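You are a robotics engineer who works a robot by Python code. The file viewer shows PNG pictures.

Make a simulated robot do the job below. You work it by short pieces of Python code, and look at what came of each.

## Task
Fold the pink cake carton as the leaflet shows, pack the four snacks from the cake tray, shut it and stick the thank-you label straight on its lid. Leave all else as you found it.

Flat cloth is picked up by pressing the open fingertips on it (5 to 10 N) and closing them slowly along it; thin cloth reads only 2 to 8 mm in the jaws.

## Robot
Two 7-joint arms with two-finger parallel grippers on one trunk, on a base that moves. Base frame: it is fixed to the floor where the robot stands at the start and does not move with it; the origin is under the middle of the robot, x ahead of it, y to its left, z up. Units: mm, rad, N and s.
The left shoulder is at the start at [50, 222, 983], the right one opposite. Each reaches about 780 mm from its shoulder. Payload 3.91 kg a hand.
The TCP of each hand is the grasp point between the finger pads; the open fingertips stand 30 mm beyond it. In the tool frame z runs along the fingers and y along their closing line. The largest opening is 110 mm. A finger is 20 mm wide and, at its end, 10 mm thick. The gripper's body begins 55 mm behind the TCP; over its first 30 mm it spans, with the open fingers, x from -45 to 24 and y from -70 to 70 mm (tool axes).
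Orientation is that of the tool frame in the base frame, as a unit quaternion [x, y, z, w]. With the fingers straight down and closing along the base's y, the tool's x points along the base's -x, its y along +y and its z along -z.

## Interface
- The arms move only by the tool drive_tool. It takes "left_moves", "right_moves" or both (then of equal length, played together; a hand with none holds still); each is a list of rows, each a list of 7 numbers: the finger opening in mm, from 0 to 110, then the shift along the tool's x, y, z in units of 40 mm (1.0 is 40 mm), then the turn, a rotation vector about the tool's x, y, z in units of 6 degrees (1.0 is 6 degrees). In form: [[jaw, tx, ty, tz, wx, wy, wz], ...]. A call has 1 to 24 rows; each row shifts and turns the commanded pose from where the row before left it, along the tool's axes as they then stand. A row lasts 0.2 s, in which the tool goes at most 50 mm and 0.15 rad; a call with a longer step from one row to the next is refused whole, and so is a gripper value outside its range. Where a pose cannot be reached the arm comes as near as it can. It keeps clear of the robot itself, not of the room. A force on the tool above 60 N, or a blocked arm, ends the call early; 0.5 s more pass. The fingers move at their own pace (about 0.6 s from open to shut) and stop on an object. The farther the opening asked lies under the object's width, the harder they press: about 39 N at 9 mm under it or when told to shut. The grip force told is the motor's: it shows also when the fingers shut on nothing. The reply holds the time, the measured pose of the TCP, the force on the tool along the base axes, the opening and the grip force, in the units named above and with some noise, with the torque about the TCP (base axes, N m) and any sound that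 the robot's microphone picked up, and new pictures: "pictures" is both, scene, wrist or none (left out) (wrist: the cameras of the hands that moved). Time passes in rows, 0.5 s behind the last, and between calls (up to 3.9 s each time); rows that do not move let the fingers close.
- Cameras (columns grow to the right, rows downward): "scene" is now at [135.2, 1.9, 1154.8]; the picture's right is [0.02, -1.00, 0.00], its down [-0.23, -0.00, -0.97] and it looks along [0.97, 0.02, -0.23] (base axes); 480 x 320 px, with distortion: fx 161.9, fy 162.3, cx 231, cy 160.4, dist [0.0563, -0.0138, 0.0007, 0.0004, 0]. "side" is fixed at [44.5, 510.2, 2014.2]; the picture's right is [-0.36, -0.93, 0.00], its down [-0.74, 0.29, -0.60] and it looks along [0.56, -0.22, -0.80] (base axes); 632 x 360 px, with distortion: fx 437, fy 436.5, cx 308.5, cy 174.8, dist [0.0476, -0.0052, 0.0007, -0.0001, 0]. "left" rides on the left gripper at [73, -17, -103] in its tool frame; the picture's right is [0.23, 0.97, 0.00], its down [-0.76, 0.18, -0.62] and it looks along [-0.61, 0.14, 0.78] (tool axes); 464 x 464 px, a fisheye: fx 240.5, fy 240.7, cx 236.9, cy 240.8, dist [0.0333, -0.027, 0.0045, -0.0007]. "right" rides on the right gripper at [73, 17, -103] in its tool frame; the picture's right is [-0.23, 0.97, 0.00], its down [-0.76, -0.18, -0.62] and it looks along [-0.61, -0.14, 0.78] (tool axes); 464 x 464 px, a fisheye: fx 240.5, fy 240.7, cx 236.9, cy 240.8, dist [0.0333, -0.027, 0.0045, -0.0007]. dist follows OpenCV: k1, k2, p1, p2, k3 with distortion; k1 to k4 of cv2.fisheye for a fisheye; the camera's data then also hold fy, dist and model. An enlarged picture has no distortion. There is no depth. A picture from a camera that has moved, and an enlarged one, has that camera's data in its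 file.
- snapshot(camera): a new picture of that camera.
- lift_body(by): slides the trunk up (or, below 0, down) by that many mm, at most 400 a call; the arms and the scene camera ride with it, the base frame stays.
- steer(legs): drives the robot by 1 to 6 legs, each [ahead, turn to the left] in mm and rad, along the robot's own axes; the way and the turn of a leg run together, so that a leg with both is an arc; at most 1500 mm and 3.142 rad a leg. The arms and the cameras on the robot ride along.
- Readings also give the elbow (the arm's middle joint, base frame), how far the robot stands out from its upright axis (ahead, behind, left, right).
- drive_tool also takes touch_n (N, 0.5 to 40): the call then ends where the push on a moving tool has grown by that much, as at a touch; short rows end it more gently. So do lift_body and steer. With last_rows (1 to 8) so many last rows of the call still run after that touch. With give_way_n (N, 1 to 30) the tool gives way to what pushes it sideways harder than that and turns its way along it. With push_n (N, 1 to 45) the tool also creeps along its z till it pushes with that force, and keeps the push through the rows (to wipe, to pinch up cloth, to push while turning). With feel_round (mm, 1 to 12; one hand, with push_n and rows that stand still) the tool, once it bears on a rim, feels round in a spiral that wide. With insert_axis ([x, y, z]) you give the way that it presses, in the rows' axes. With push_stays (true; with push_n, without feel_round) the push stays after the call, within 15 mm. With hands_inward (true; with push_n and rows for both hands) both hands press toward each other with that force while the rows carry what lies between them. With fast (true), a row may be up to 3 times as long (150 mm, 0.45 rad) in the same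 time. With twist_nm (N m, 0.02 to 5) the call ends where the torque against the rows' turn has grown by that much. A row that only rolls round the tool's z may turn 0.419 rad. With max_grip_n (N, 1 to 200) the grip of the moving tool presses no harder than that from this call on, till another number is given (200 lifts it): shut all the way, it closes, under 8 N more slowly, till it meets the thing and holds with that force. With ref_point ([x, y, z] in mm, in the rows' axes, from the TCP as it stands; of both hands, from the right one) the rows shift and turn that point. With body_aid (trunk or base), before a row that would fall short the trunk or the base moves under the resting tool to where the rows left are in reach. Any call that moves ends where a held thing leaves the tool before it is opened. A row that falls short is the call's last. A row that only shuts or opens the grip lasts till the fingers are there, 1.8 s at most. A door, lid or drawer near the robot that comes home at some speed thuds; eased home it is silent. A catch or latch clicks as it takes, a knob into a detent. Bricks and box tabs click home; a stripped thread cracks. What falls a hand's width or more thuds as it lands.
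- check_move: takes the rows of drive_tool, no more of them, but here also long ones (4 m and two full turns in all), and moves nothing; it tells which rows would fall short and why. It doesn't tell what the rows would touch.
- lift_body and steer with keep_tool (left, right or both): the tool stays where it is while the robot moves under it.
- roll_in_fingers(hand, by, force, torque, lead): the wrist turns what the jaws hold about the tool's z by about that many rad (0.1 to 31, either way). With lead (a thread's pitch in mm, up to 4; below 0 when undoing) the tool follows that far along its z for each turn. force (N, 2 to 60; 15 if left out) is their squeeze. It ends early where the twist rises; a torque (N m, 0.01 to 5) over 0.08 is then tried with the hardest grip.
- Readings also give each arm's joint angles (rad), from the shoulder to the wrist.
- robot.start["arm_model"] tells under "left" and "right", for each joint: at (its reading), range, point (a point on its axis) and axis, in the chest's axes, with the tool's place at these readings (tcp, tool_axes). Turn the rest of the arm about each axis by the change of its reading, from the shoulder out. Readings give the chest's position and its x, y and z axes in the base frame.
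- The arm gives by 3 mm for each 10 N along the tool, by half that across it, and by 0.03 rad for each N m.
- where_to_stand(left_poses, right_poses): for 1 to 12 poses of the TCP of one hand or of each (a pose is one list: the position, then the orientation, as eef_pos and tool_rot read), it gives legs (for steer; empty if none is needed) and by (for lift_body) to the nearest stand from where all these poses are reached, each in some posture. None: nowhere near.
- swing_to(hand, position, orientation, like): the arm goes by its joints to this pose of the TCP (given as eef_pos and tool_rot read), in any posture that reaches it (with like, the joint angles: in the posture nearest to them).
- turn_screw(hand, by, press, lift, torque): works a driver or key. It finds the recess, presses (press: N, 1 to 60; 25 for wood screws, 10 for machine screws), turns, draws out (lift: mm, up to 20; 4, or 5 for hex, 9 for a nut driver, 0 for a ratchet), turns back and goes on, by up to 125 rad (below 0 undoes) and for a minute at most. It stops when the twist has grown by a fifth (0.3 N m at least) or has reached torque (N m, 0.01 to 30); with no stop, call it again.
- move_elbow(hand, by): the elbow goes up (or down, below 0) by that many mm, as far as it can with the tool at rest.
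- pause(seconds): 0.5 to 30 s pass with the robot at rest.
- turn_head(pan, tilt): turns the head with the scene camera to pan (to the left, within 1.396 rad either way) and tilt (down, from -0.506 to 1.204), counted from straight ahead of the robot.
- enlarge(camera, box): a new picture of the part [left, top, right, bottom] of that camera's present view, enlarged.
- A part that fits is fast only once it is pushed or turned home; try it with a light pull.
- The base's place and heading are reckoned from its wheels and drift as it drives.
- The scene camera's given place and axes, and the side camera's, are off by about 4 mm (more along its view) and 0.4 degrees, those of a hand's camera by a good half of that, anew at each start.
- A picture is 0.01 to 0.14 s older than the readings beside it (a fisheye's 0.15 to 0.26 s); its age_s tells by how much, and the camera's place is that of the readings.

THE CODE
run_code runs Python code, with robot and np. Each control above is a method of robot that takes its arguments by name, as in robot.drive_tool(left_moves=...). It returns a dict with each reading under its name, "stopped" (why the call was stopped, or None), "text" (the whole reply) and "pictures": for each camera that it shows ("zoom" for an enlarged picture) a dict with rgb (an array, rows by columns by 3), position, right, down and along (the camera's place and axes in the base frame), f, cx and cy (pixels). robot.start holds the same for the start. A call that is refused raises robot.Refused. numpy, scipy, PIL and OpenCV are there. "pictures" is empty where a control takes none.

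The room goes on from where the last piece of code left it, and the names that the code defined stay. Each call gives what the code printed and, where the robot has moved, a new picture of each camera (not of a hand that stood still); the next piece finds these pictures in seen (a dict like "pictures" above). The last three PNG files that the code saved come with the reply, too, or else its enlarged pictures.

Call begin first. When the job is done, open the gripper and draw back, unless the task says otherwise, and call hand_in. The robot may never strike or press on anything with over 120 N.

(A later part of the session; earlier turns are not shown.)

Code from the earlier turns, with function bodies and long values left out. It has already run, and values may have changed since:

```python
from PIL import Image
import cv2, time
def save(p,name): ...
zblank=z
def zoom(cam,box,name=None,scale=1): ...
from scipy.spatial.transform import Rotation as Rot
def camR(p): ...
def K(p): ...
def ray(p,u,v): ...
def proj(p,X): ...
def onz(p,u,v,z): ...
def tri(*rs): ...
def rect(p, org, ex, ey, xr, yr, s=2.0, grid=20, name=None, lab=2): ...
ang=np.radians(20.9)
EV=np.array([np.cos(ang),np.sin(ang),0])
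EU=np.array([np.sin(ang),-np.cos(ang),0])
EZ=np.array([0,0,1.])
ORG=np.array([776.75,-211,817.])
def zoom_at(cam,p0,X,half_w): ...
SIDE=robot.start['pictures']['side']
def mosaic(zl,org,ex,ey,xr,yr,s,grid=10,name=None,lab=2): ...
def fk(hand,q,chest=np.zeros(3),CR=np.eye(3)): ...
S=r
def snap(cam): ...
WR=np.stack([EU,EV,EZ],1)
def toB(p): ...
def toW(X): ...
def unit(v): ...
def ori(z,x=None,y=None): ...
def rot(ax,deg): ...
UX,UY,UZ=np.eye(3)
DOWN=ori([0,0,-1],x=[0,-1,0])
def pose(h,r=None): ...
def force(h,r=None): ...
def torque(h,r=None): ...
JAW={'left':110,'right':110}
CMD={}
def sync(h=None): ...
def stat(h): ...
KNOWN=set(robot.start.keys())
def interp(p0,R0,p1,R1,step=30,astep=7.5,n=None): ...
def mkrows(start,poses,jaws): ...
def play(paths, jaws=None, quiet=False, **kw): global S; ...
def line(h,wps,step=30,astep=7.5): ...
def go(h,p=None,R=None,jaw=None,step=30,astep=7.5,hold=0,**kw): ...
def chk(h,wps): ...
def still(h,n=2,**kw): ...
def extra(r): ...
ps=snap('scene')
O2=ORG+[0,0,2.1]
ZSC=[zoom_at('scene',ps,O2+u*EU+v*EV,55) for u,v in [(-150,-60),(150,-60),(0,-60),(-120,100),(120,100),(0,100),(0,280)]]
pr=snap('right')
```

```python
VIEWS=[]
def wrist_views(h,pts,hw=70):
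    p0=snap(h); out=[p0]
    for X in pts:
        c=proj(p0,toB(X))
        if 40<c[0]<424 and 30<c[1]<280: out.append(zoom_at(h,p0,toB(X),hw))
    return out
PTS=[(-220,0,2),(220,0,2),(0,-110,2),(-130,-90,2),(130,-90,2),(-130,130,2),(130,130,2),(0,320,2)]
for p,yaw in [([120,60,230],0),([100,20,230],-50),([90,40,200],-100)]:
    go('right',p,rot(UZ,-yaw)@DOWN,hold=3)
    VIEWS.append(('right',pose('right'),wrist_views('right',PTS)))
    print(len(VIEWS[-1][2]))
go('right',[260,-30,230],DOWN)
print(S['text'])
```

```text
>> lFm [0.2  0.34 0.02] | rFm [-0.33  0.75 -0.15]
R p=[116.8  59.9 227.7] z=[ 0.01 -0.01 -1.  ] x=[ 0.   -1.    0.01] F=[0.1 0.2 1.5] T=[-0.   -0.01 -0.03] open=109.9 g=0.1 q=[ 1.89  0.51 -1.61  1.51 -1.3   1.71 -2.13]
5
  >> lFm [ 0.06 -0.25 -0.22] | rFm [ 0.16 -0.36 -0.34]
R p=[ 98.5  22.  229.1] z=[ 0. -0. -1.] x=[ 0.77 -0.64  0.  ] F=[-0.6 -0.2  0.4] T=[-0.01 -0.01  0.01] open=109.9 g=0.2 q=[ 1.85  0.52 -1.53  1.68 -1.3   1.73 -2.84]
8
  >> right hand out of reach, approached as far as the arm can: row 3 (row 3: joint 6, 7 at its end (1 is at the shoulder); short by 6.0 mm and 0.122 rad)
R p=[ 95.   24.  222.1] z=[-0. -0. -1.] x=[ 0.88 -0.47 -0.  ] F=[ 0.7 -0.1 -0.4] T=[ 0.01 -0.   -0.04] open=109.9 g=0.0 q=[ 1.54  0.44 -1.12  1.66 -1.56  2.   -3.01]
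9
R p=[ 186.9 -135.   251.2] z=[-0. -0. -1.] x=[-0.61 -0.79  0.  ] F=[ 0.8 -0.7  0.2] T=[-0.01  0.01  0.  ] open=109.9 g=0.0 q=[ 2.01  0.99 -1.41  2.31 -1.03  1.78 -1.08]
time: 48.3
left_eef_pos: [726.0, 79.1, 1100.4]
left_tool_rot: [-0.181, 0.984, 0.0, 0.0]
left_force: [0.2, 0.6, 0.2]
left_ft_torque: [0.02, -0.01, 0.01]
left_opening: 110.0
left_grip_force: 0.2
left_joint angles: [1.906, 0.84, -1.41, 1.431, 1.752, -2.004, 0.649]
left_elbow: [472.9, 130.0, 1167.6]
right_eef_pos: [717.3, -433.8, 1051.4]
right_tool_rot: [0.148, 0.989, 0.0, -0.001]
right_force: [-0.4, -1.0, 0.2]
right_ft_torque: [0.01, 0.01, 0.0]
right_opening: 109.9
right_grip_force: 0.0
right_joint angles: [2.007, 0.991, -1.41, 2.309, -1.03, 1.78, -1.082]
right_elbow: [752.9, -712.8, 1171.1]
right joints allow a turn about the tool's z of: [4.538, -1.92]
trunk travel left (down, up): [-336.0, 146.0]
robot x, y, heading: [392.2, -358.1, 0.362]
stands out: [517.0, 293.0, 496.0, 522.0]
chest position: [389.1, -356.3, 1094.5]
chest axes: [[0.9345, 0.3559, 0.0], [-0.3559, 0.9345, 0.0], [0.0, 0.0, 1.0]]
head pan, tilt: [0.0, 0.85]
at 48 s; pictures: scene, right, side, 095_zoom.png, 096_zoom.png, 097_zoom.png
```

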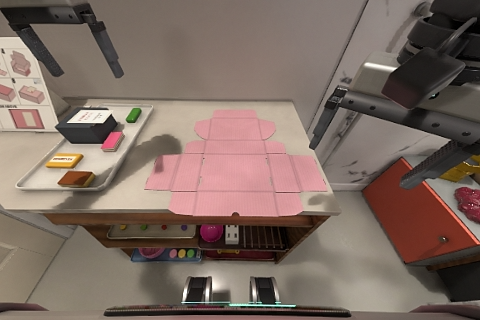

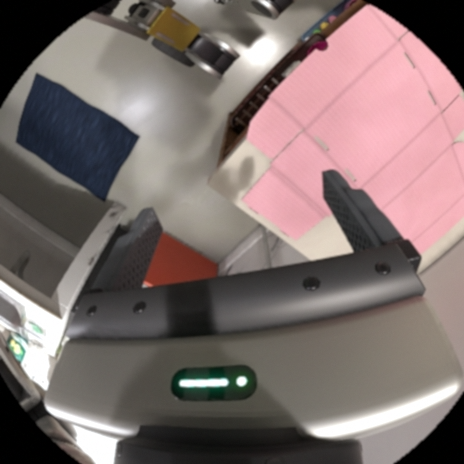

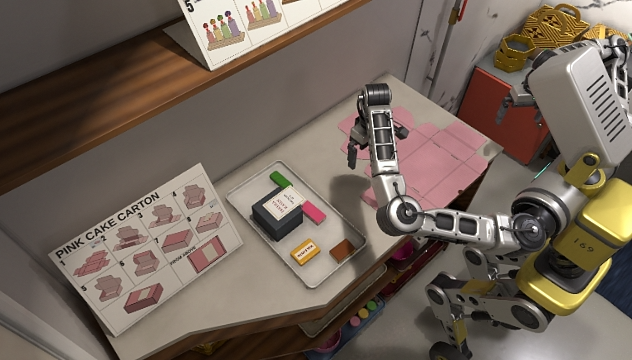

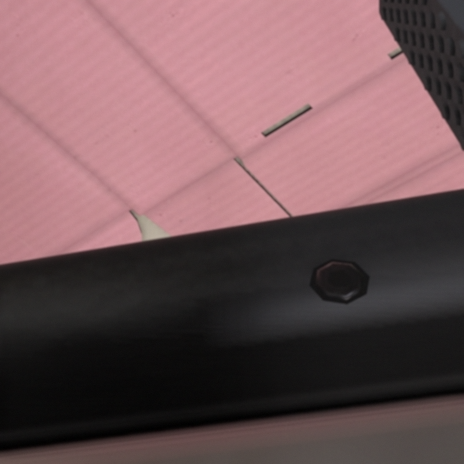

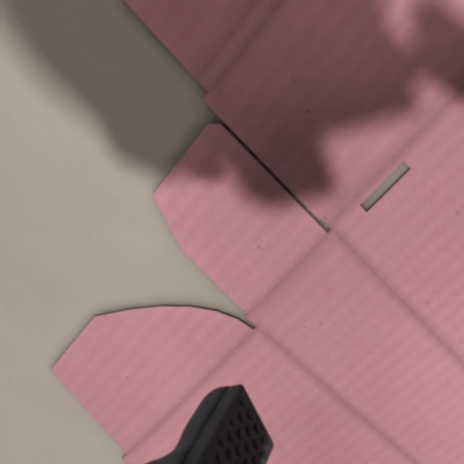

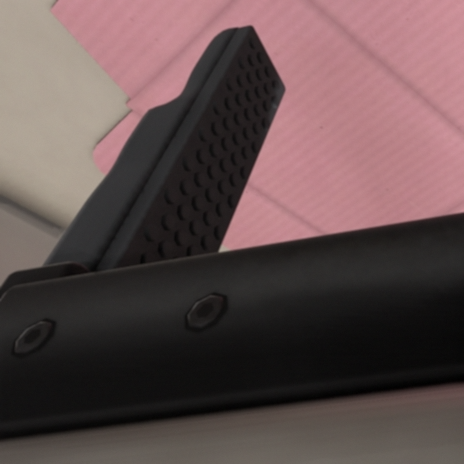

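```python
class Short(Exception): pass
def play(paths,jaws=None,quiet=False,check=True,**kw):
    global S
    jaws=jaws or {}; n=max(len(v) for v in paths.values()); J={}
    paths={h:list(v)+[v[-1]]*(n-len(v)) for h,v in paths.items()}
    for h in paths:
        j=jaws.get(h); j=JAW[h] if j is None else j
        J[h]=(list(j)+[j[-1]]*(n-len(j))) if np.ndim(j) else [j]*n
    for i in range(0,n,24):
        a={h+'_moves':mkrows(CMD[h],paths[h][i:i+24],J[h][i:i+24]) for h in paths}
        if check:
            c=robot.check_move(**a)
            if 'every row is in reach' not in c['text']: raise Short(f'chunk {i}: '+c['text'])
        S=robot.drive_tool(**a,**kw); extra(S)
        for h in paths: CMD[h]=paths[h][i:i+24][-1]; JAW[h]=J[h][i:i+24][-1]
        short='out of reach' in S['text']
        if S['stopped'] or 'push_n' in kw or short:
            for h in paths: sync(h)
        if short:
            for h in paths: stat(h)
            raise Short('fell short')
        if S['stopped']:
            if 'touch_n' not in kw and 'twist_nm' not in kw:
                for h in paths: stat(h)
                raise Short('stopped')
            break
    if not quiet:
        for h in paths: stat(h)
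    return S
sync()
for p,yaw in [([90,-20,220],50),([60,40,200],100)]:
    go('right',p,rot(UZ,-yaw)@DOWN if False else rot(UZ,-yaw).T.T@DOWN,hold=3) if False else None
print(pose('right'))
for p,yaw in [([100,0,220],50),([60,60,200],100)]:
    try:
        go('right',p,rot(UZ,-yaw)@DOWN if False else rot(UZ,-yaw*1.0*(1))@DOWN if False else rot(UZ,-1*(-yaw)*-1*-1).T@DOWN if False else rot(UZ,-yaw).T@DOWN,hold=3)
    except Short as e: print(e); continue
    VIEWS.append(('right',pose('right'),wrist_views('right',PTS)))
```

```text
(array([ 186.93, -135.02,  251.2 ]), array([[-0.61, -0.79, -0.  ],
       [-0.79,  0.61, -0.  ],
       [ 0.  , -0.  , -1.  ]]))
  >> lFm [0.42 0.46 0.44] | rFm [ 0.06 -0.01 -0.02]
R p=[ 99.9   0.7 220.3] z=[ 0.01 -0.   -1.  ] x=[ 0.76 -0.65  0.01] F=[-0.  -0.4 -0.6] T=[-0.02  0.02 -0.02] open=109.9 g=0.1 q=[ 1.74  0.55 -1.4   1.78 -1.37  1.8  -2.75]
chunk 0: right hand would fall short: row 3, 4, 5, 6, 7 (row 3: joint 6, 7 at its end (1 is at the shoulder); short by 11.0 mm and 0.122 rad; another posture of the arm reaches the last pose; with body_aid the robot looks for a place from which the rows are in reach)
at 51 s; pictures: scene, right, side, 107_zoom.png, 108_zoom.png, 109_zoom.png
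```

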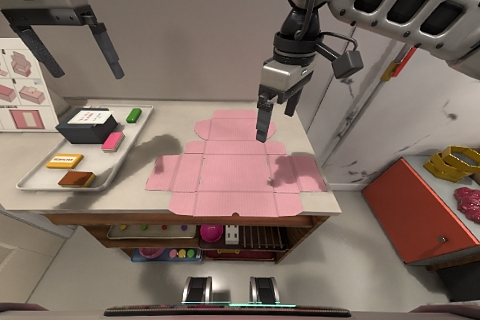

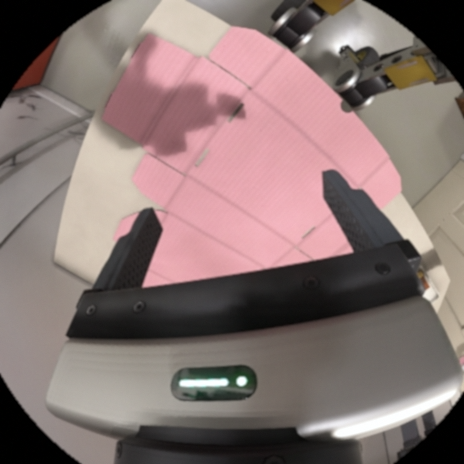

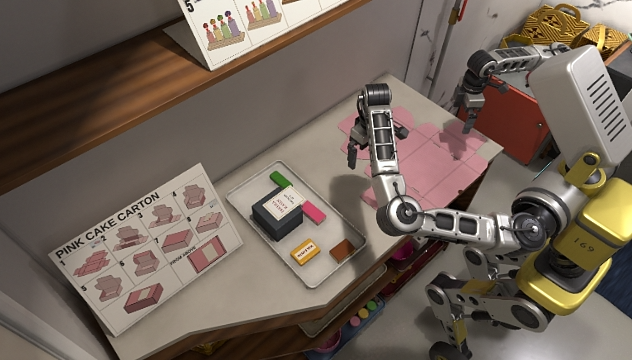

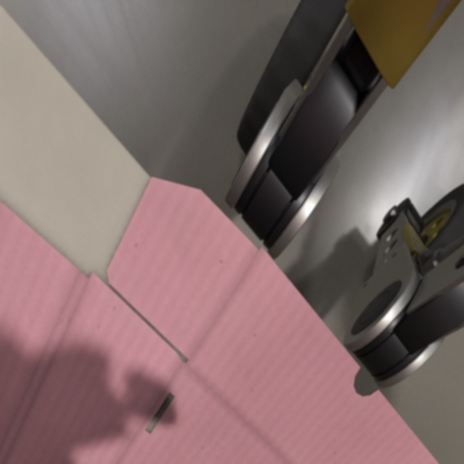

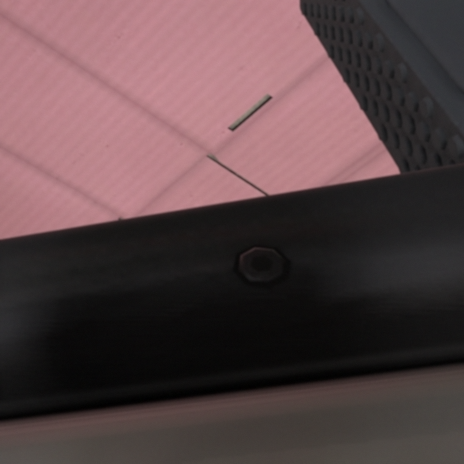

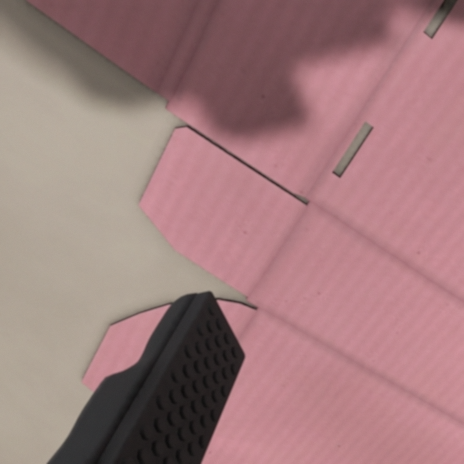

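```python
def yaw(a): return rot(UZ,a)@DOWN
for p,a in [([60,0,220],-50),([60,60,200],-110)]:
    go('right',p,yaw(a),hold=3)
    VIEWS.append(('right',pose('right'),wrist_views('right',PTS)))
go('right',[280,-30,230],DOWN)
for p,a in [([-100,60,230],0),([-60,20,220],55),([-40,60,200],110),([-100,30,220],-60)]:
    if a<0: go('left',None,yaw(20))
    go('left',p,yaw(a),hold=3)
    VIEWS.append(('left',pose('left'),wrist_views('left',PTS)))
go('left',[-330,-30,230],DOWN)
ps=snap('scene')
ZSC=[zoom_at('scene',ps,O2+u*EU+v*EV,55) for u,v in [(-170,-30),(190,-30),(0,-60),(-120,120),(140,120),(0,300)]]
HEAD0=(S['chest position'],S['head pan, tilt'])
ZSD=[zoom_at('side',SIDE,O2+u*EU+v*EV,55) for u,v in [(-150,-60),(150,-60),(-120,100),(120,100),(-80,280),(80,280)]]
save(ps,'a.png')
```

```text
>> lFm [ 0.21 -0.07  0.23] | rFm [ 0.18 -0.26  0.19]
R p=[ 60.1   0.  220.2] z=[ 0. -0. -1.] x=[-0.76 -0.64 -0.  ] F=[ 1.3 -0.4  0.4] T=[-0.03  0.01 -0.01] open=109.9 g=0.0 q=[ 1.85  0.43 -1.53  1.71 -1.3   1.7  -0.97]
  >> lFm [-0.21  0.28  0.25] | rFm [-0.06  0.14 -0.15]
R p=[ 61.1  58.4 201.6] z=[ 0. -0. -1.] x=[-0.94  0.35 -0.  ] F=[1.1 0.4 0.3] T=[ 0.01 -0.01 -0.01] open=109.9 g=0.0 q=[ 1.85  0.36 -1.65  1.46 -1.31  1.62 -0.12]
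R p=[280.7 -30.7 231.7] z=[-0. -0. -1.] x=[-0.01 -1.    0.  ] F=[ 0.4  0.5 -0.8] T=[-0.02  0.02 -0.01] open=109.9 g=0.1 q=[ 1.84  1.12 -1.47  1.96 -1.32  1.85 -2.25]
  >> lFm [ 0.25  0.12 -0.12] | rFm [ 0.05 -0.32  0.43]
L p=[-100.8   60.4  229.1] z=[ 0.  0. -1.] x=[ 0. -1.  0.] F=[0.3 0.1 0.1] T=[-0.02  0.01 -0.01] open=110.0 g=0.1 q=[ 1.9   0.46 -1.62  1.49  1.85 -1.69  1.04]
  >> lFm [-0.02 -0.33 -0.12] | rFm [ 0.19 -0.01  0.08]
L p=[-59.9  20.5 220. ] z=[-0.  0. -1.] x=[ 0.82 -0.57 -0.  ] F=[-0.1  1.1 -0.2] T=[-0.02 -0.02 -0.02] open=110.0 g=0.0 q=[ 1.96  0.4  -1.7   1.62  1.93 -1.58  2.16]
  >> lFm [ 0.25 -0.26 -0.14] | rFm [-0.37 -0.12 -0.01]
L p=[-41.4  60.7 199.6] z=[-0. -0. -1.] x=[ 0.94  0.34 -0.  ] F=[ 0.2  0.8 -0.2] T=[-0.02 -0.    0.02] open=110.0 g=0.1 q=[ 1.98  0.27 -1.83  1.41  1.98 -1.5   3.  ]
L p=[-40.7  61.7 201.2] z=[ 0.  0. -1.] x=[ 0.34 -0.94 -0.  ] F=[-1.1 -0.4 -0.9] T=[ 0.01 -0.04  0.02] open=110.0 g=0.0 q=[ 1.87  0.29 -1.68  1.42  1.85 -1.6   1.46]
  >> lFm [-0.03  0.06  0.18] | rFm [0.08 0.11 0.01]
L p=[-100.2   31.6  220. ] z=[ 0.  0. -1.] x=[-0.87 -0.5  -0.  ] F=[ 0.3 -0.6  0.8] T=[-0.02 -0.02 -0.02] open=110.0 g=0.0 q=[ 1.83  0.52 -1.54  1.65  1.81 -1.71  0.1 ]
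L p=[-330.6  -28.4  230.7] z=[ 0.  0. -1.] x=[ 0.01 -1.   -0.  ] F=[ 0.3 -0.2  0.3] T=[-0.03 -0.05 -0.04] open=110.0 g=0.1 q=[ 1.94  1.23 -1.58  1.9   1.81 -1.84  0.71]
at 75 s; pictures: scene, right, left, side, a.png
```

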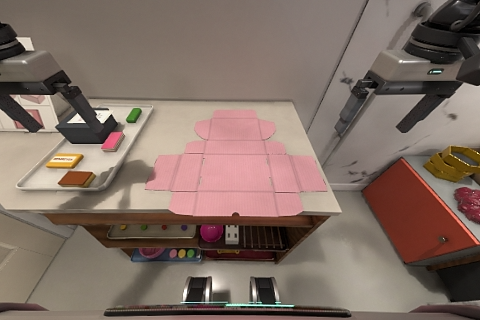

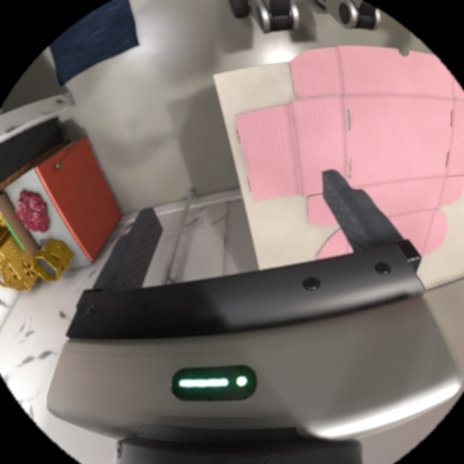

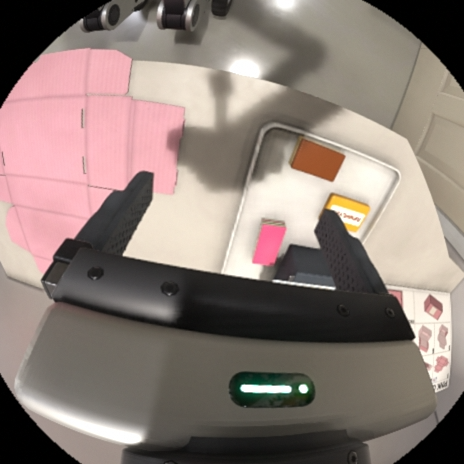

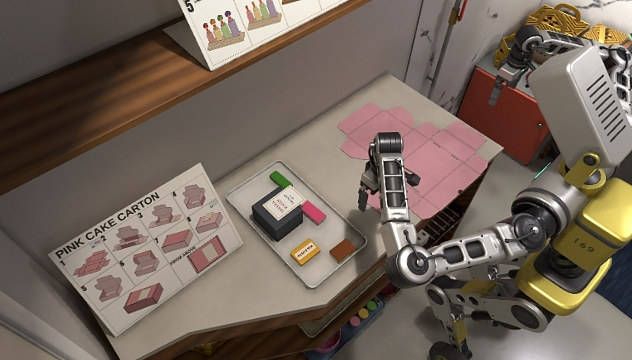

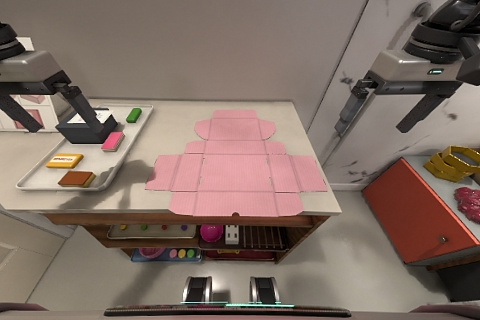

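```python
from scipy.optimize import least_squares
from scipy.ndimage import map_coordinates, gaussian_filter
# outline segments of right half: (a,b,outward normal)
SEG=[((14,-147.5),(108,-147.5),(0,-1)),((180,-126),(180,-84),(1,0)),((198,-72),(260,-68.7),(0.05,-1)),
     ((264.2,-21),(264.2,21),(1,0)),((198,72),(260,68.7),(0.05,1)),((180,84),(180,126),(1,0)),
     ((166,214),(166,258),(1,0)),((110,282),(162,263.4),(0.33,0.94)),((97.6,296),(97.6,332),(1,0)),((0,358),(70,358),(0,1)),
     ((104.5,27),(104.5,51),(1,0)),((104.5,-27),(104.5,-51),(1,0)),((158,140.8),(177,130.6),(0.47,0.88)),((158,-140.8),(177,-130.6),(0.47,-0.88))]
PT=[];NR=[];SI=[]
for i,(a,b,n) in enumerate(SEG):
    a=np.array(a,float);b=np.array(b,float);m=max(3,int(np.linalg.norm(b-a)/8))
    for sg in (1,-1):
        for t in np.linspace(0,1,m):
            PT.append((a+(b-a)*t)*[sg,1]);NR.append(unit(n)*[sg,1]);SI.append(i)
PT=np.array(PT);NR=np.array(NR);SI=np.array(SI)
CAL={c:np.zeros(6) for c in ['scene','side','left','right']}
def cal(p,cam,c=None):
    c=CAL[cam] if c is None else c
    R=camR(p); q=dict(p); q['position']=np.array(p['position'])+R@c[:3]
    R2=R@Rot.from_rotvec(np.radians(c[3:])).as_matrix(); q['right'],q['down'],q['along']=R2.T; return q
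def blankB(P2,b):
    c,s=np.cos(np.radians(b[2])),np.sin(np.radians(b[2]))
    w=np.stack([c*P2[...,0]-s*P2[...,1]+b[0],s*P2[...,0]+c*P2[...,1]+b[1],np.full(P2.shape[:-1],2.1)],-1)
    return ORG+w@WR.T
ALLV=[('scene',z) for z in ZSC]+[('side',z) for z in ZSD]+[(h,z) for h,_,zz in VIEWS for z in zz[1:]]
def pinkness(rgb):
    f=rgb.astype(float); return gaussian_filter(f[...,0]-f[...,1],0.7)
PK=[pinkness(z['rgb']) for _,z in ALLV]
def measure(b,off,rng):
    obs=[]
    ts=np.arange(-rng,rng+0.01,0.25)
    for vi,(cam,z) in enumerate(ALLV):
        q=cal(z,cam); h,w=PK[vi].shape
        L=PT[:,None,:]+(ts[None,:,None]+off[SI][:,None,None])*NR[:,None,:]
        uv=proj(q,blankB(L,b))
        ok=(uv[...,0].min(1)>3)&(uv[...,0].max(1)<w-3)&(uv[...,1].min(1)>3)&(uv[...,1].max(1)<h-3)
        if rng>3: ok&=~np.isin(SI,[10,11])
        for k in np.where(ok)[0]:
            pr=map_coordinates(PK[vi],[uv[k,:,1],uv[k,:,0]],order=1)
            g=-np.gradient(gaussian_filter(pr,2)); j=np.argmax(g)
            if 2<j<len(ts)-3 and pr[:j].max()-pr[j:].min()>25 and pr[:3].mean()>35 and pr[-3:].mean()<30:
                lum=map_coordinates(z['rgb'][...,1].astype(float),[uv[k,-2:,1],uv[k,-2:,0]],order=1).mean()
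                if lum>70: obs.append((vi,k,*uv[k,j]))
    return np.array(obs)
CAMS=['scene','side','left','right']
def resid(x,obs):
    b=x[:3]; off=x[3:3+len(SEG)]; cs=x[3+len(SEG):].reshape(4,6); out=[]
    c,s=np.cos(np.radians(b[2])),np.sin(np.radians(b[2]))
    for vi in np.unique(obs[:,0]).astype(int):
        o=obs[obs[:,0]==vi]; cam,z=ALLV[vi]; q=cal(z,cam,cs[CAMS.index(cam)]); k=o[:,1].astype(int)
        d=np.stack([(o[:,2]-q['cx'])/q['f'],(o[:,3]-q['cy'])/q['f'],np.ones(len(o))],1)@camR(q).T
        X=toW(q['position']+d*((ORG[2]+2.1-q['position'][2])/d[:,2])[:,None])[:,:2]-b[:2]
        X=np.stack([c*X[:,0]+s*X[:,1],-s*X[:,0]+c*X[:,1]],1)
        out.append((((X-PT[k])*NR[k]).sum(1)-off[SI[k]])/0.7)
    pri=np.concatenate([cs[0]/[5,5,6,.5,.5,.5],cs[1]/[10,10,10,.8,.8,.8],cs[2]/[2,2,3,.3,.3,.3],cs[3]/[2,2,3,.3,.3,.3],off/3])
    return np.concatenate(out+[pri])
x=np.concatenate([[13,14,-0.4],np.zeros(len(SEG)+24)])
for rng in [14,6,3,2.5]:
    obs=measure(x[:3],x[3:3+len(SEG)],rng)
    sol=least_squares(resid,x,args=(obs,),loss='soft_l1'); x=sol.x
    for i,c in enumerate(CAMS): CAL[c]=x[3+len(SEG):].reshape(4,6)[i]
    rr=sol.fun[:len(obs)]*0.7
    print(rng,len(obs),x[:3],np.median(abs(rr)),rr.std())
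print(x[3:3+len(SEG)]); print(CAL)
print([ (ALLV[v][0][0],round(float(np.sqrt((rr[obs[:,0]==v]**2).mean())),1)) for v in np.unique(obs[:,0]).astype(int)])
```

```text
14 1390 [13.14 16.55 -0.33] 0.33396399493094114 0.954574168222484
6 1518 [13.22 16.62 -0.27] 0.2740393588915094 0.6288169725220075
3 1675 [13.29 16.63 -0.24] 0.27872334128735043 0.6008213375499839
2.5 1658 [13.33 16.69 -0.23] 0.25831743462729856 0.5627430153749854
[ 0.45  0.25  0.36  0.72 -1.1   0.37  0.63  1.28  0.37  1.96  0.34  0.32 -0.24  0.82]
{'scene': array([  2.86,   3.83, -10.88,  -0.01,  -0.26,  -0.23]), 'side': array([-1.48, -0.  , -0.09,  0.31, -0.2 ,  0.11]), 'left': array([-2.08,  0.87, -1.09,  0.18,  0.23, -0.09]), 'right': array([-1.81,  1.11, -1.32, -0.11,  0.27,  0.02])}
[('s', 0.2), ('s', 0.2), ('s', 0.2), ('s', 0.2), ('s', 0.2), ('s', 0.3), ('s', 0.2), ('s', 0.2), ('s', 0.1), ('s', 0.2), ('s', 0.2), ('s', 0.2), ('r', 0.9), ('r', 0.4), ('r', 0.7), ('r', 0.6), ('r', 0.8), ('r', 0.5), ('r', 0.6), ('r', 0.8), ('r', 0.7), ('r', 0.8), ('r', 0.8), ('r', 0.7), ('r', 0.4), ('r', 0.4), ('r', 0.5), ('r', 0.4), ('r', 0.4), ('r', 0.4), ('r', 0.5), ('r', 1.3), ('r', 0.6), ('r', 0.6), ('r', 0.8), ('r', 0.4), ('r', 1.4), ('r', 1.0), ('r', 0.6), ('r', 0.4), ('r', 0.5), ('r', 0.5), ('r', 0.6), ('r', 0.4), ('r', 0.8), ('r', 0.8), ('r', 0.6), ('r', 0.9), ('r', 0.3), ('l', 0.4), ('l', 0.3), ('l', 0.3), ('l', 0.2), ('l', 0.3), ('l', 0.5), ('l', 1.1), ('l', 0.6), ('l', 0.9), ('l', 1.1), ('l', 0.3), ('l', 0.2), ('l', 0.9), ('l', 0.5), ('l', 0.8), ('l', 1.1), ('l', 0.7), ('l', 0.4), ('l', 1.1), ('l', 0.3), ('l', 0.5), ('l', 0.6), ('l', 0.2), ('l', 1.0), ('l', 0.3)]
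at 75 s; pictures: none, as the robot has not moved
```

```python
ORG=ORG+WR@np.array([x[0],x[1],0]); ang=ang+np.radians(x[2])
EV=np.array([np.cos(ang),np.sin(ang),0]); EU=np.array([np.sin(ang),-np.cos(ang),0]); WR=np.stack([EU,EV,EZ],1); sync()
print(ORG,np.degrees(ang))
def snap(cam): return cal(robot.snapshot(camera=cam)['pictures'][cam],cam)
def zoom_at(cam,p0,X,half_w):
    c=proj(p0,X); h,w=p0['rgb'].shape[:2]; hh=half_w*h/w
    c=np.array([np.clip(c[0],half_w,w-half_w),np.clip(c[1],hh,h-hh)])
    box=[int(round(v)) for v in [c[0]-half_w,c[1]-hh,c[0]+half_w,c[1]+hh]]
    return cal(robot.enlarge(camera=cam,box=box)['pictures']['zoom'],cam)
Rr=ori([0,0.6,-0.8],x=[0,-0.8,-0.6])
go('right',[60,60,200],ori([-0.85,0.35,-0.4],x=[0,-0.75,0.66]),jaw=40,hold=3)
ps=snap('scene'); p,R=pose('right')
zl=[zoom_at('scene',ps,toB(p+R@[0,0,z]),70) for z in (0,-120)]
mosaic(zl,toB(p+R@[10,0,0]),WR@R[:,2],WR@R[:,1],(-260,50),(-100,100),4,10,'a.png');
```

```text
[ 797.09 -217.5   800.2 ] 20.6716548159014
  >> lFm [ 0.01 -0.35  0.21] | rFm [-0.39  0.3   0.26]
R p=[ 58.2  60.1 198.7] z=[-0.85  0.35 -0.4 ] x=[-0.53 -0.66  0.53] F=[ 0.1 -0.1  0.4] T=[ 0.01 -0.04  0.01] open=39.7 g=0.0 q=[ 1.39  0.95 -1.43  1.9  -1.2   0.49 -1.47]
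at 78 s; pictures: scene, right, side, a.png
```

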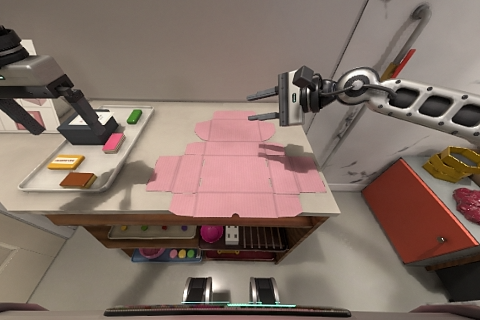

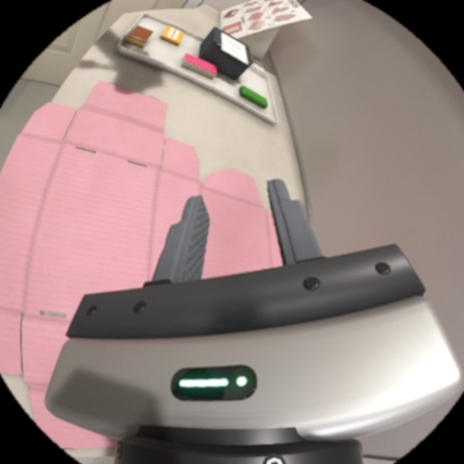

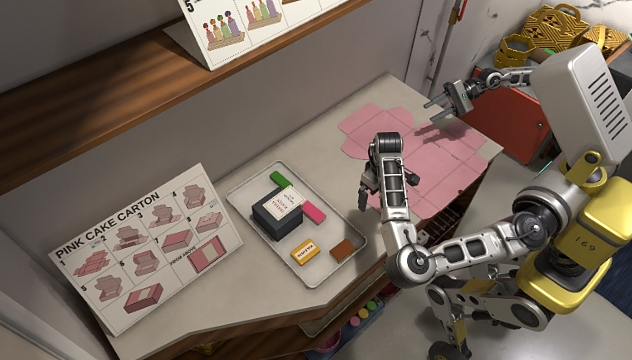

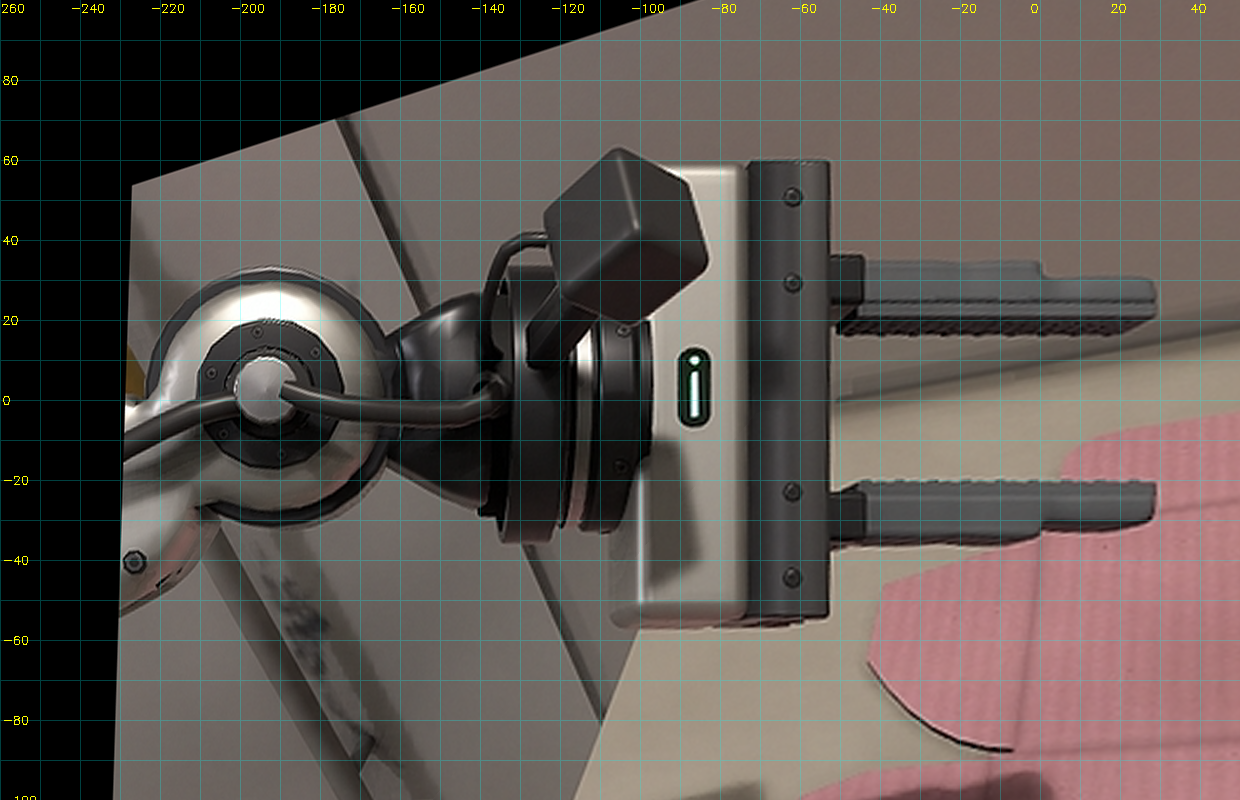

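```python
ZH=1.05
def mir(P): return [(-a,b) for a,b in P][::-1]
PAN={}
def addp(n,par,poly,hp=None,out=None): PAN[n]=dict(par=par,poly=np.array(poly,float),hp=hp,out=out)
addp('floor',None,[(-113,-74),(113,-74),(113,74),(-113,74)])
addp('F','floor',[(-110.7,-147.8),(110.7,-147.8),(110.7,-74),(-110.7,-74)],(0,-74),(0,-1))
addp('B','floor',[(-110.7,74),(110.7,74),(110.7,147.3),(-110.7,147.3)],(0,74),(0,1))
addp('lid','B',[(-102.8,147.3),(102.8,147.3),(102.8,291.5),(-102.8,291.5)],(0,147.3),(0,1))
addp('tuck','lid',[(-98,291.5),(98,291.5),(98,336),(92,352),(76,359),(-76,359),(-92,352),(-98,336)],(0,291.5),(0,1))
for s,n in ((1,'R'),(-1,'L')):
    m=lambda P:[(s*a,b) for a,b in P]
    addp('eF'+n,'F',m([(110.7,-77),(176,-77),(180.3,-81),(180.3,-129),(154,-143),(110.7,-145.5)]),(s*110.7,0),(s,0))
    addp('eB'+n,'B',m([(110.7,77),(176,77),(180.3,81),(180.3,129),(154,143),(110.7,145.5)]),(s*110.7,0),(s,0))
    addp('S'+n,'floor',m([(113,-75.5),(186.5,-75.5),(186.5,75.5),(113,75.5)]),(s*113,0),(s,0))
    addp('T'+n,'S'+n,m([(186.5,-72.3),(193,-72.3),(193,72.3),(186.5,72.3)]),(s*186.5,0),(s,0))
    addp('I'+n,'T'+n,m([(193,-72),(264.9,-68.5),(264.9,-53),(267.5,-51),(267.5,-27),(264.9,-25),(264.9,25),(267.5,27),(267.5,51),(264.9,53),(264.9,68.5),(193,72)]),(s*193,0),(s,0))
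    addp('f'+n,'lid',m([(102.8,150),(115,153),(127,160),(138,170),(147,181),(157,196),(166.6,210),(166.6,263),(102.8,285.5)]),(s*102.8,0),(s,0))
A={n:0. for n in PAN}; BOX=np.zeros(3)
def boxT(b=None):
    b=BOX if b is None else b
    return rot(UZ,b[2]),np.array([b[0],b[1],0.])
def panT(n,a=None,b=None):
    a={**A,**(a or {})}; P=PAN[n]
    if P['par'] is None: return boxT(b)
    R,t=panT(P['par'],a,b); o=np.array([*P['out'],0.]); hp=np.array([*P['hp'],ZH])
    Rh=rot(np.cross(o,UZ),a[n]); return R@Rh,R@(hp-Rh@hp)+t
def ppt(n,u,v,z=ZH,a=None,b=None):
    R,t=panT(n,a,b); return R@np.array([u,v,z],float)+t
def ppoly(n,a=None,b=None):
    R,t=panT(n,a,b); P=PAN[n]['poly']; return np.c_[P,np.full(len(P),ZH)]@R.T+t
def Bw(p): R,t=boxT(); return R@np.asarray(p,float)+t
def Br(R): return boxT()[0]@R
def hboxes(h,j):
    sy=17 if h=='right' else -17; o=j/2
    L=[('tip+',(-10,o,0),(10,o+10,30)),('tip-',(-10,-o-10,0),(10,-o,30)),('fin+',(-10,o,-55),(10,o+15,0)),('fin-',(-10,-o-15,-55),(10,-o,0)),
       ('bar',(-20,-57,-75),(20,57,-55)),('body',(-45,-57,-103),(24,57,-75)),('wrist',(-36,-36,-225),(36,36,-103)),('cam',(58,sy-19,-126),(100,sy+19,-88)),('stalk',(30,min(0,sy)-6,-135),(70,max(0,sy)+6,-105))]
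    return [(n,np.array(a,float),np.array(b,float)) for n,a,b in L]
def sdbox(P,a,b):
    d=np.maximum(a-P,P-b); return np.linalg.norm(np.maximum(d,0),axis=-1)+np.minimum(d.max(-1),0)
from matplotlib.path import Path as MPath
SAMP={}
for n,P in PAN.items():
    poly=P['poly']; g=np.mgrid[poly[:,0].min():poly[:,0].max():4,poly[:,1].min():poly[:,1].max():4].reshape(2,-1).T
    g=g[MPath(poly).contains_points(g)]
    e=np.concatenate([np.linspace(a,b,max(2,int(np.linalg.norm(b-a)/2))) for a,b in zip(poly,np.roll(poly,-1,0))])
    g=np.r_[g,e]; SAMP[n]=np.c_[g,np.full(len(g),ZH)]
def corners(a,b): return np.array([[x,y,z] for x in (a[0],b[0]) for y in (a[1],b[1]) for z in (a[2],b[2])])
def clear(h,p,R,j,a=None,lim=10):
    out={}; hb=hboxes(h,j)
    for n in PAN:
        Rn,t=panT(n,a); Q=(SAMP[n]@Rn.T+t-p)@R
        d,k=min((sdbox(Q,lo,hi).min()-1.05,nm) for nm,lo,hi in hb)
        if d<lim: out[n]=(round(float(d),1),k)
    for nm,lo,hi in hb:
        g=np.stack(np.meshgrid(*[np.linspace(lo[i],hi[i],5) for i in range(3)]),-1).reshape(-1,3)@R.T+p
        d=sdbox(g,np.array([-1200,-129,-800.]),np.array([274,470,0.])).min()
        if d<lim and d<out.get('table',(99,))[0]: out['table']=(round(float(d),1),nm)
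    return out
def hh(l,r):
    best=(1e9,)
    for nm,lo,hi in hboxes('left',l[2]):
        g=np.stack(np.meshgrid(*[np.linspace(lo[i],hi[i],8) for i in range(3)]),-1).reshape(-1,3)@l[1].T+l[0]
        Q=(g-r[0])@r[1]
        for n2,l2,h2 in hboxes('right',r[2]): best=min(best,(round(float(sdbox(Q,l2,h2).min()),1),nm,n2))
    return best
def overlay(p,a=None,scale=2,hands=(),col=(0,255,255),only=None):
    im=cv2.resize(p['rgb'],None,fx=scale,fy=scale,interpolation=cv2.INTER_CUBIC); ov=im.copy()
    def seg(x,y,c):
        X=ORG+np.linspace(x,y,8)@WR.T
        if ((X-p['position'])@p['along']).min()<10: return
        uv=(proj(p,X)+0.5)*scale-0.5
        if abs(uv).max()<2e4: cv2.polylines(ov,[np.round(uv*8).astype(np.int32)],False,c,1,cv2.LINE_AA,3)
    for n in (only or PAN):
        P=ppoly(n,a)
        for x,y in zip(P,np.roll(P,-1,0)): seg(x,y,col)
    for h,pp,R,j in hands:
        for nm,lo,hi in hboxes(h,j):
            C=corners(lo,hi)@R.T+pp
            for i in range(8):
                for k in (1,2,4):
                    if not i&k: seg(C[i],C[i|k],(255,255,0))
    return cv2.addWeighted(ov,0.65,im,0.35,0)
Z={}
def look(c=(0,40,40),hs=110,hd=80,ov=True,cams=('scene','side'),scale=2):
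    for cam,hw,fn in (('scene',hs,'a.png'),('side',hd,'b.png')):
        if cam not in cams: continue
        Z[cam]=zoom_at(cam,snap(cam),toB(c),hw)
        im=overlay(Z[cam],scale=scale) if ov else cv2.resize(Z[cam]['rgb'],None,fx=scale,fy=scale,interpolation=cv2.INTER_CUBIC)
        Image.fromarray(im).save(fn)
go('right',[260,-60,200],ori([-0.6,0.5,-0.6],x=[0,0,1]),jaw=0)
look()
```

```text
Traceback (most recent call last):
  File "code21", line 41, in <module>
    from matplotlib.path import Path as MPath
ModuleNotFoundError: No module named 'matplotlib'
at 78 s; pictures: none, as the robot has not moved
```

```python
SAMP={}
for n,P in PAN.items():
    poly=P['poly']; g=np.mgrid[poly[:,0].min():poly[:,0].max():4,poly[:,1].min():poly[:,1].max():4].reshape(2,-1).T
    g=g[[cv2.pointPolygonTest(poly.astype(np.float32),(float(a),float(b)),False)>=0 for a,b in g]]
    e=np.concatenate([np.linspace(a,b,max(2,int(np.linalg.norm(b-a)/2))) for a,b in zip(poly,np.roll(poly,-1,0))])
    g=np.r_[g,e]; SAMP[n]=np.c_[g,np.full(len(g),ZH)]
def corners(a,b): return np.array([[x,y,z] for x in (a[0],b[0]) for y in (a[1],b[1]) for z in (a[2],b[2])])
def clear(h,p,R,j,a=None,lim=10):
    out={}; hb=hboxes(h,j)
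    for n in PAN:
        Rn,t=panT(n,a); Q=(SAMP[n]@Rn.T+t-p)@R
        d,k=min((sdbox(Q,lo,hi).min()-1.05,nm) for nm,lo,hi in hb)
        if d<lim: out[n]=(round(float(d),1),k)
    for nm,lo,hi in hb:
        g=np.stack(np.meshgrid(*[np.linspace(lo[i],hi[i],5) for i in range(3)]),-1).reshape(-1,3)@R.T+p
        d=sdbox(g,np.array([-1200,-129,-800.]),np.array([274,470,0.])).min()
        if d<lim and d<out.get('table',(99,))[0]: out['table']=(round(float(d),1),nm)
    return out
def hh(l,r):
    best=(1e9,)
    for nm,lo,hi in hboxes('left',l[2]):
        g=np.stack(np.meshgrid(*[np.linspace(lo[i],hi[i],8) for i in range(3)]),-1).reshape(-1,3)@l[1].T+l[0]
        Q=(g-r[0])@r[1]
        for n2,l2,h2 in hboxes('right',r[2]): best=min(best,(round(float(sdbox(Q,l2,h2).min()),1),nm,n2))
    return best
def overlay(p,a=None,scale=2,hands=(),col=(0,255,255),only=None):
    im=cv2.resize(p['rgb'],None,fx=scale,fy=scale,interpolation=cv2.INTER_CUBIC); ov=im.copy()
    def seg(x,y,c):
        X=ORG+np.linspace(x,y,8)@WR.T
        if ((X-p['position'])@p['along']).min()<10: return
        uv=(proj(p,X)+0.5)*scale-0.5
        if abs(uv).max()<2e4: cv2.polylines(ov,[np.round(uv*8).astype(np.int32)],False,c,1,cv2.LINE_AA,3)
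    for n in (only or PAN):
        P=ppoly(n,a)
        for x,y in zip(P,np.roll(P,-1,0)): seg(x,y,col)
    for h,pp,R,j in hands:
        for nm,lo,hi in hboxes(h,j):
            C=corners(lo,hi)@R.T+pp
            for i in range(8):
                for k in (1,2,4):
                    if not i&k: seg(C[i],C[i|k],(255,255,0))
    return cv2.addWeighted(ov,0.65,im,0.35,0)
Z={}
def look(c=(0,40,40),hs=110,hd=80,ov=True,cams=('scene','side'),scale=2):
    for cam,hw,fn in (('scene',hs,'a.png'),('side',hd,'b.png')):
        if cam not in cams: continue
        Z[cam]=zoom_at(cam,snap(cam),toB(c),hw)
        im=overlay(Z[cam],scale=scale) if ov else cv2.resize(Z[cam]['rgb'],None,fx=scale,fy=scale,interpolation=cv2.INTER_CUBIC)
        Image.fromarray(im).save(fn)
look()
Image.fromarray(overlay(Z['scene'],hands=[('right',*pose('right'),40)])).save('a.png')
```

```text
at 78 s; pictures: b.png, a.png
```

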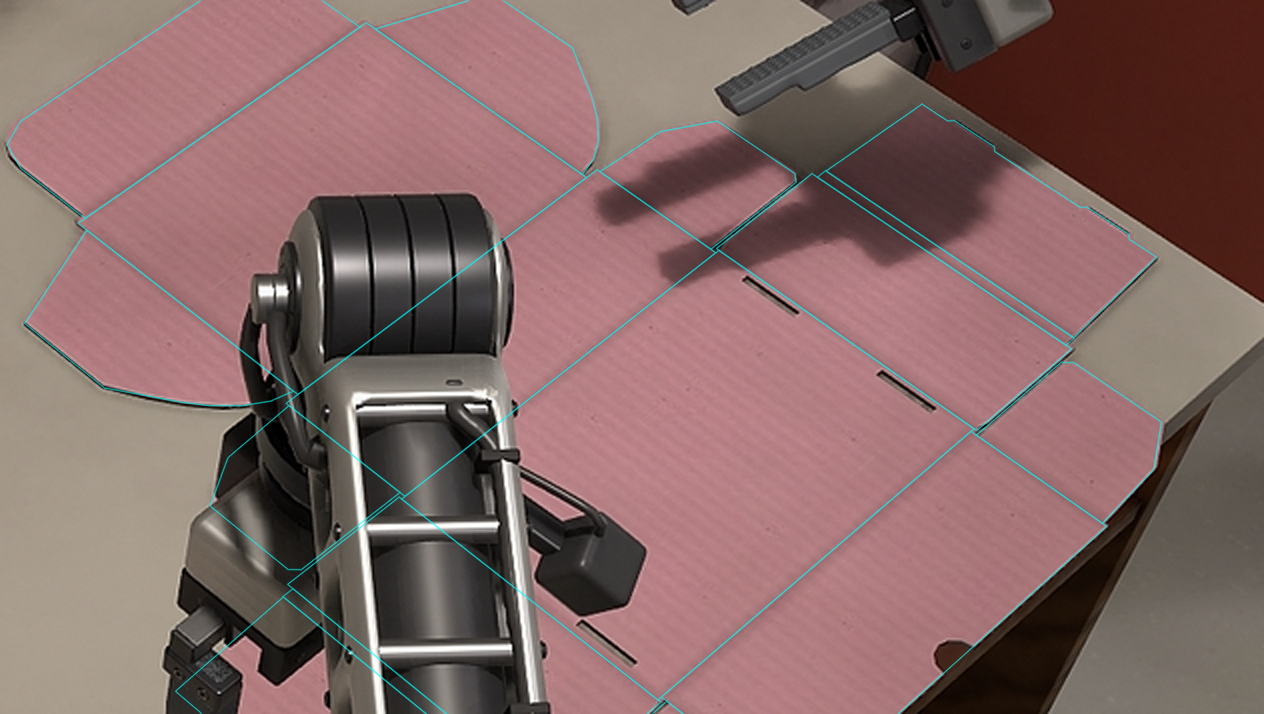

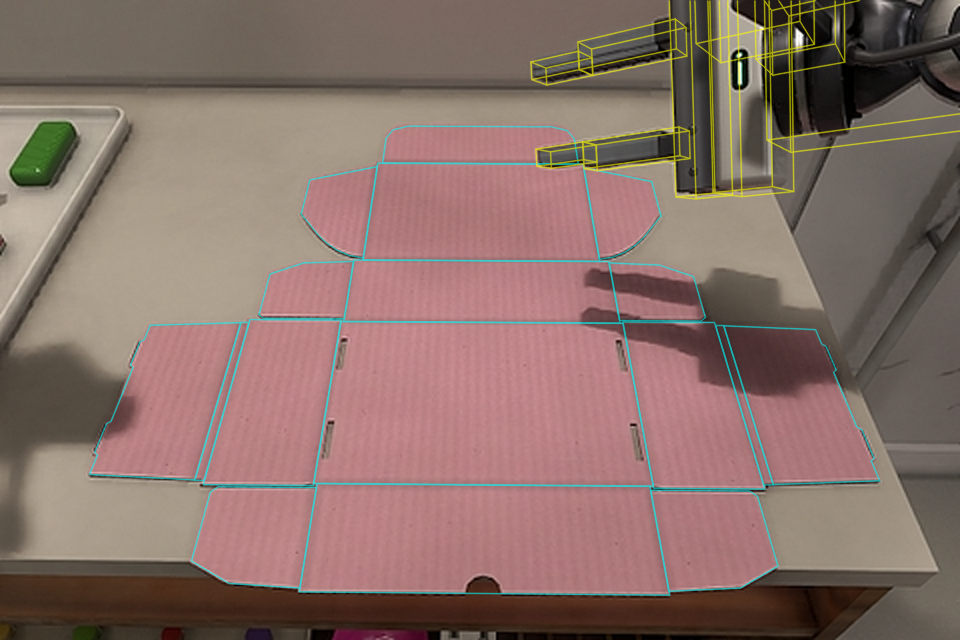

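```python
def hinge(n,a=None):
    P=PAN[n]; R,t=panT(n,a); o=np.array([*P['out'],0.])
    return R@np.array([*P['hp'],ZH])+t, R@o, R@UZ, R@np.cross(o,UZ)   # point, panel dir, inner normal, axis
def pdist(n,h,p,R,j,a=None,k=4):
    Rn,t=panT(n,a); Q=(SAMP[n]@Rn.T+t-p)@R
    return min(sdbox(Q,lo,hi).min() for nm,lo,hi in hboxes(h,j)[:k])-1.05
def pushpose(n,th,h,R,r,along,j=0,gap=0,side=-1,tip=(0,0,30),a=None,names=None):
    # fingertip at radius r, 'along' = flat coordinate along the crease; side -1: outside, +1: inside
    a={**(a or {}),n:th}; P=PAN[n]
    c=np.array(P['hp'],float)+np.array(P['out'])*r+np.abs(np.array(P['out'][::-1]))*along
    X=ppt(n,c[0],c[1],ZH,a); _,e,nn,ax=hinge(n,a); p0=X-R@np.array(tip,float); s=45.
    for it in range(60):
        d=min(pdist(m,h,p0+side*s*nn,R,j,a) for m in (names or [n]))-gap
        if d<0.15 or s<0: break
        s-=max(d*0.9,0.1)
    return p0+side*s*nn
def dirz(az,t): # az: heading of the fingers from +v, to the left positive; t: down
    az,t=np.radians([az,t]); return np.array([-np.sin(az)*np.cos(t),np.cos(az)*np.cos(t),-np.sin(t)])
def hand(az,t,roll=0): # roll 0: camera on the upper side; 180: camera below / toward wrist side
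    z=dirz(az,t); x=dirz(az,t-90); return ori(z,x=x)@rot(UZ,roll)
def chk(h,wps,start=None):
    L=line(h,wps,1e4,60)
    if len(L)>24: L=L[:24]
    r=robot.check_move(**{h+'_moves':mkrows(CMD[h],L,[JAW[h]]*len(L))}); return r['text']
sync()
HL=(np.array([-20,35,32.]),DOWN,90)
for az,t,roll in [(20,55,0),(40,50,0),(50,40,0),(30,55,-90),(40,55,180),(60,55,180)]:
    R=hand(az,t,roll)
    ps_=[pushpose('F',th,'right',R,r,45) for th,r in [(0,66),(45,64),(90,60),(130,60)]]
    print(az,t,roll,chk('right',[([150,-170,120],R)]+[(p,R) for p in ps_]))
    print([ (hh(HL,(p,R,0))) for p in ps_], clear('right',ps_[0],R,0), np.array(ps_).round(0).tolist())
```

```text
20 55 0 right hand would fall short: row 1, 2, 3, 4, 5 (row 1: joint 4 at its end (1 is at the shoulder); short by 9.0 mm and 0.052 rad; another posture of the arm reaches the last pose; with body_aid the robot looks for a place from which the rows are in reach)
[(66.3, 'cam', 'cam'), (65.2, 'cam', 'cam'), (48.0, 'cam', 'fin-'), (18.1, 'cam', 'bar')] {'F': (0.1, 'fin+'), 'table': (-0.1, 'tip+')} [[51.0, -156.0, -14.0], [51.0, -147.0, 60.0], [51.0, -102.0, 86.0], [51.0, -55.0, 75.0]]
40 50 0 right hand would fall short: row 2, 3, 4, 5 (row 2: joint 4 at its end (1 is at the shoulder); short by 120.0 mm and 0.628 rad; another posture of the arm reaches the last pose; with body_aid the robot looks for a place from which the rows are in reach)
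[(75.9, 'cam', 'cam'), (75.4, 'cam', 'cam'), (54.7, 'cam', 'tip-'), (39.0, 'cam', 'bar')] {'F': (0.1, 'fin+'), 'table': (-1.3, 'tip+')} [[57.0, -155.0, -21.0], [57.0, -146.0, 57.0], [57.0, -101.0, 84.0], [57.0, -55.0, 74.0]]
50 40 0 right hand would fall short: row 2, 3, 4, 5 (row 2: joint 4 at its end (1 is at the shoulder); short by 105.0 mm and 0.471 rad; another posture of the arm reaches the last pose; with body_aid the robot looks for a place from which the rows are in reach)
[(96.8, 'cam', 'cam'), (95.3, 'cam', 'cam'), (57.7, 'cam', 'tip-'), (51.5, 'cam', 'fin-')] {'F': (0.1, 'fin+'), 'eFR': (1.1, 'bar'), 'table': (-0.8, 'tip+')} [[63.0, -155.0, -20.0], [63.0, -146.0, 54.0], [63.0, -100.0, 80.0], [63.0, -56.0, 71.0]]
30 55 -90 right hand would fall short: row 1, 2, 3, 4 (row 1: joint 4 at its end (1 is at the shoulder); short by 108.0 mm and 0.297 rad; another posture of the arm reaches the last pose; with body_aid the robot looks for a place from which the rows are in reach)
[(102.1, 'cam', 'bar'), (74.1, 'cam', 'bar'), (36.1, 'cam', 'bar'), (12.8, 'cam', 'bar')] {'F': (-1.9, 'fin+'), 'table': (-1.1, 'tip+')} [[54.0, -155.0, -19.0], [54.0, -146.0, 59.0], [54.0, -102.0, 86.0], [54.0, -55.0, 75.0]]
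40 55 180 right hand would fall short: row 2, 3, 4, 5 (row 2: joint 4 at its end (1 is at the shoulder); short by 76.0 mm and 0.559 rad; another posture of the arm reaches the last pose; with body_aid the robot looks for a place from which the rows are in reach)
[(112.3, 'cam', 'body'), (93.7, 'cam', 'body'), (52.5, 'cam', 'tip+'), (23.9, 'cam', 'body')] {'F': (-2.4, 'fin-'), 'table': (-1.7, 'tip-')} [[56.0, -153.0, -19.0], [56.0, -146.0, 58.0], [56.0, -100.0, 86.0], [56.0, -54.0, 76.0]]
60 55 180 right hand would fall short: row 3, 4, 5 (row 3: joint 4 at its end (1 is at the shoulder); short by 52.0 mm and 0.419 rad; another posture of the arm reaches the last pose; with body_aid the robot looks for a place from which the rows are in reach)
[(100.5, 'cam', 'body'), (83.1, 'cam', 'body'), (53.3, 'cam', 'fin-'), (37.3, 'cam', 'body')] {'F': (-8.4, 'fin-'), 'table': (-1.8, 'tip-')} [[60.0, -149.0, -19.0], [60.0, -143.0, 56.0], [60.0, -95.0, 86.0], [60.0, -50.0, 77.0]]
at 78 s; pictures: scene, side
```

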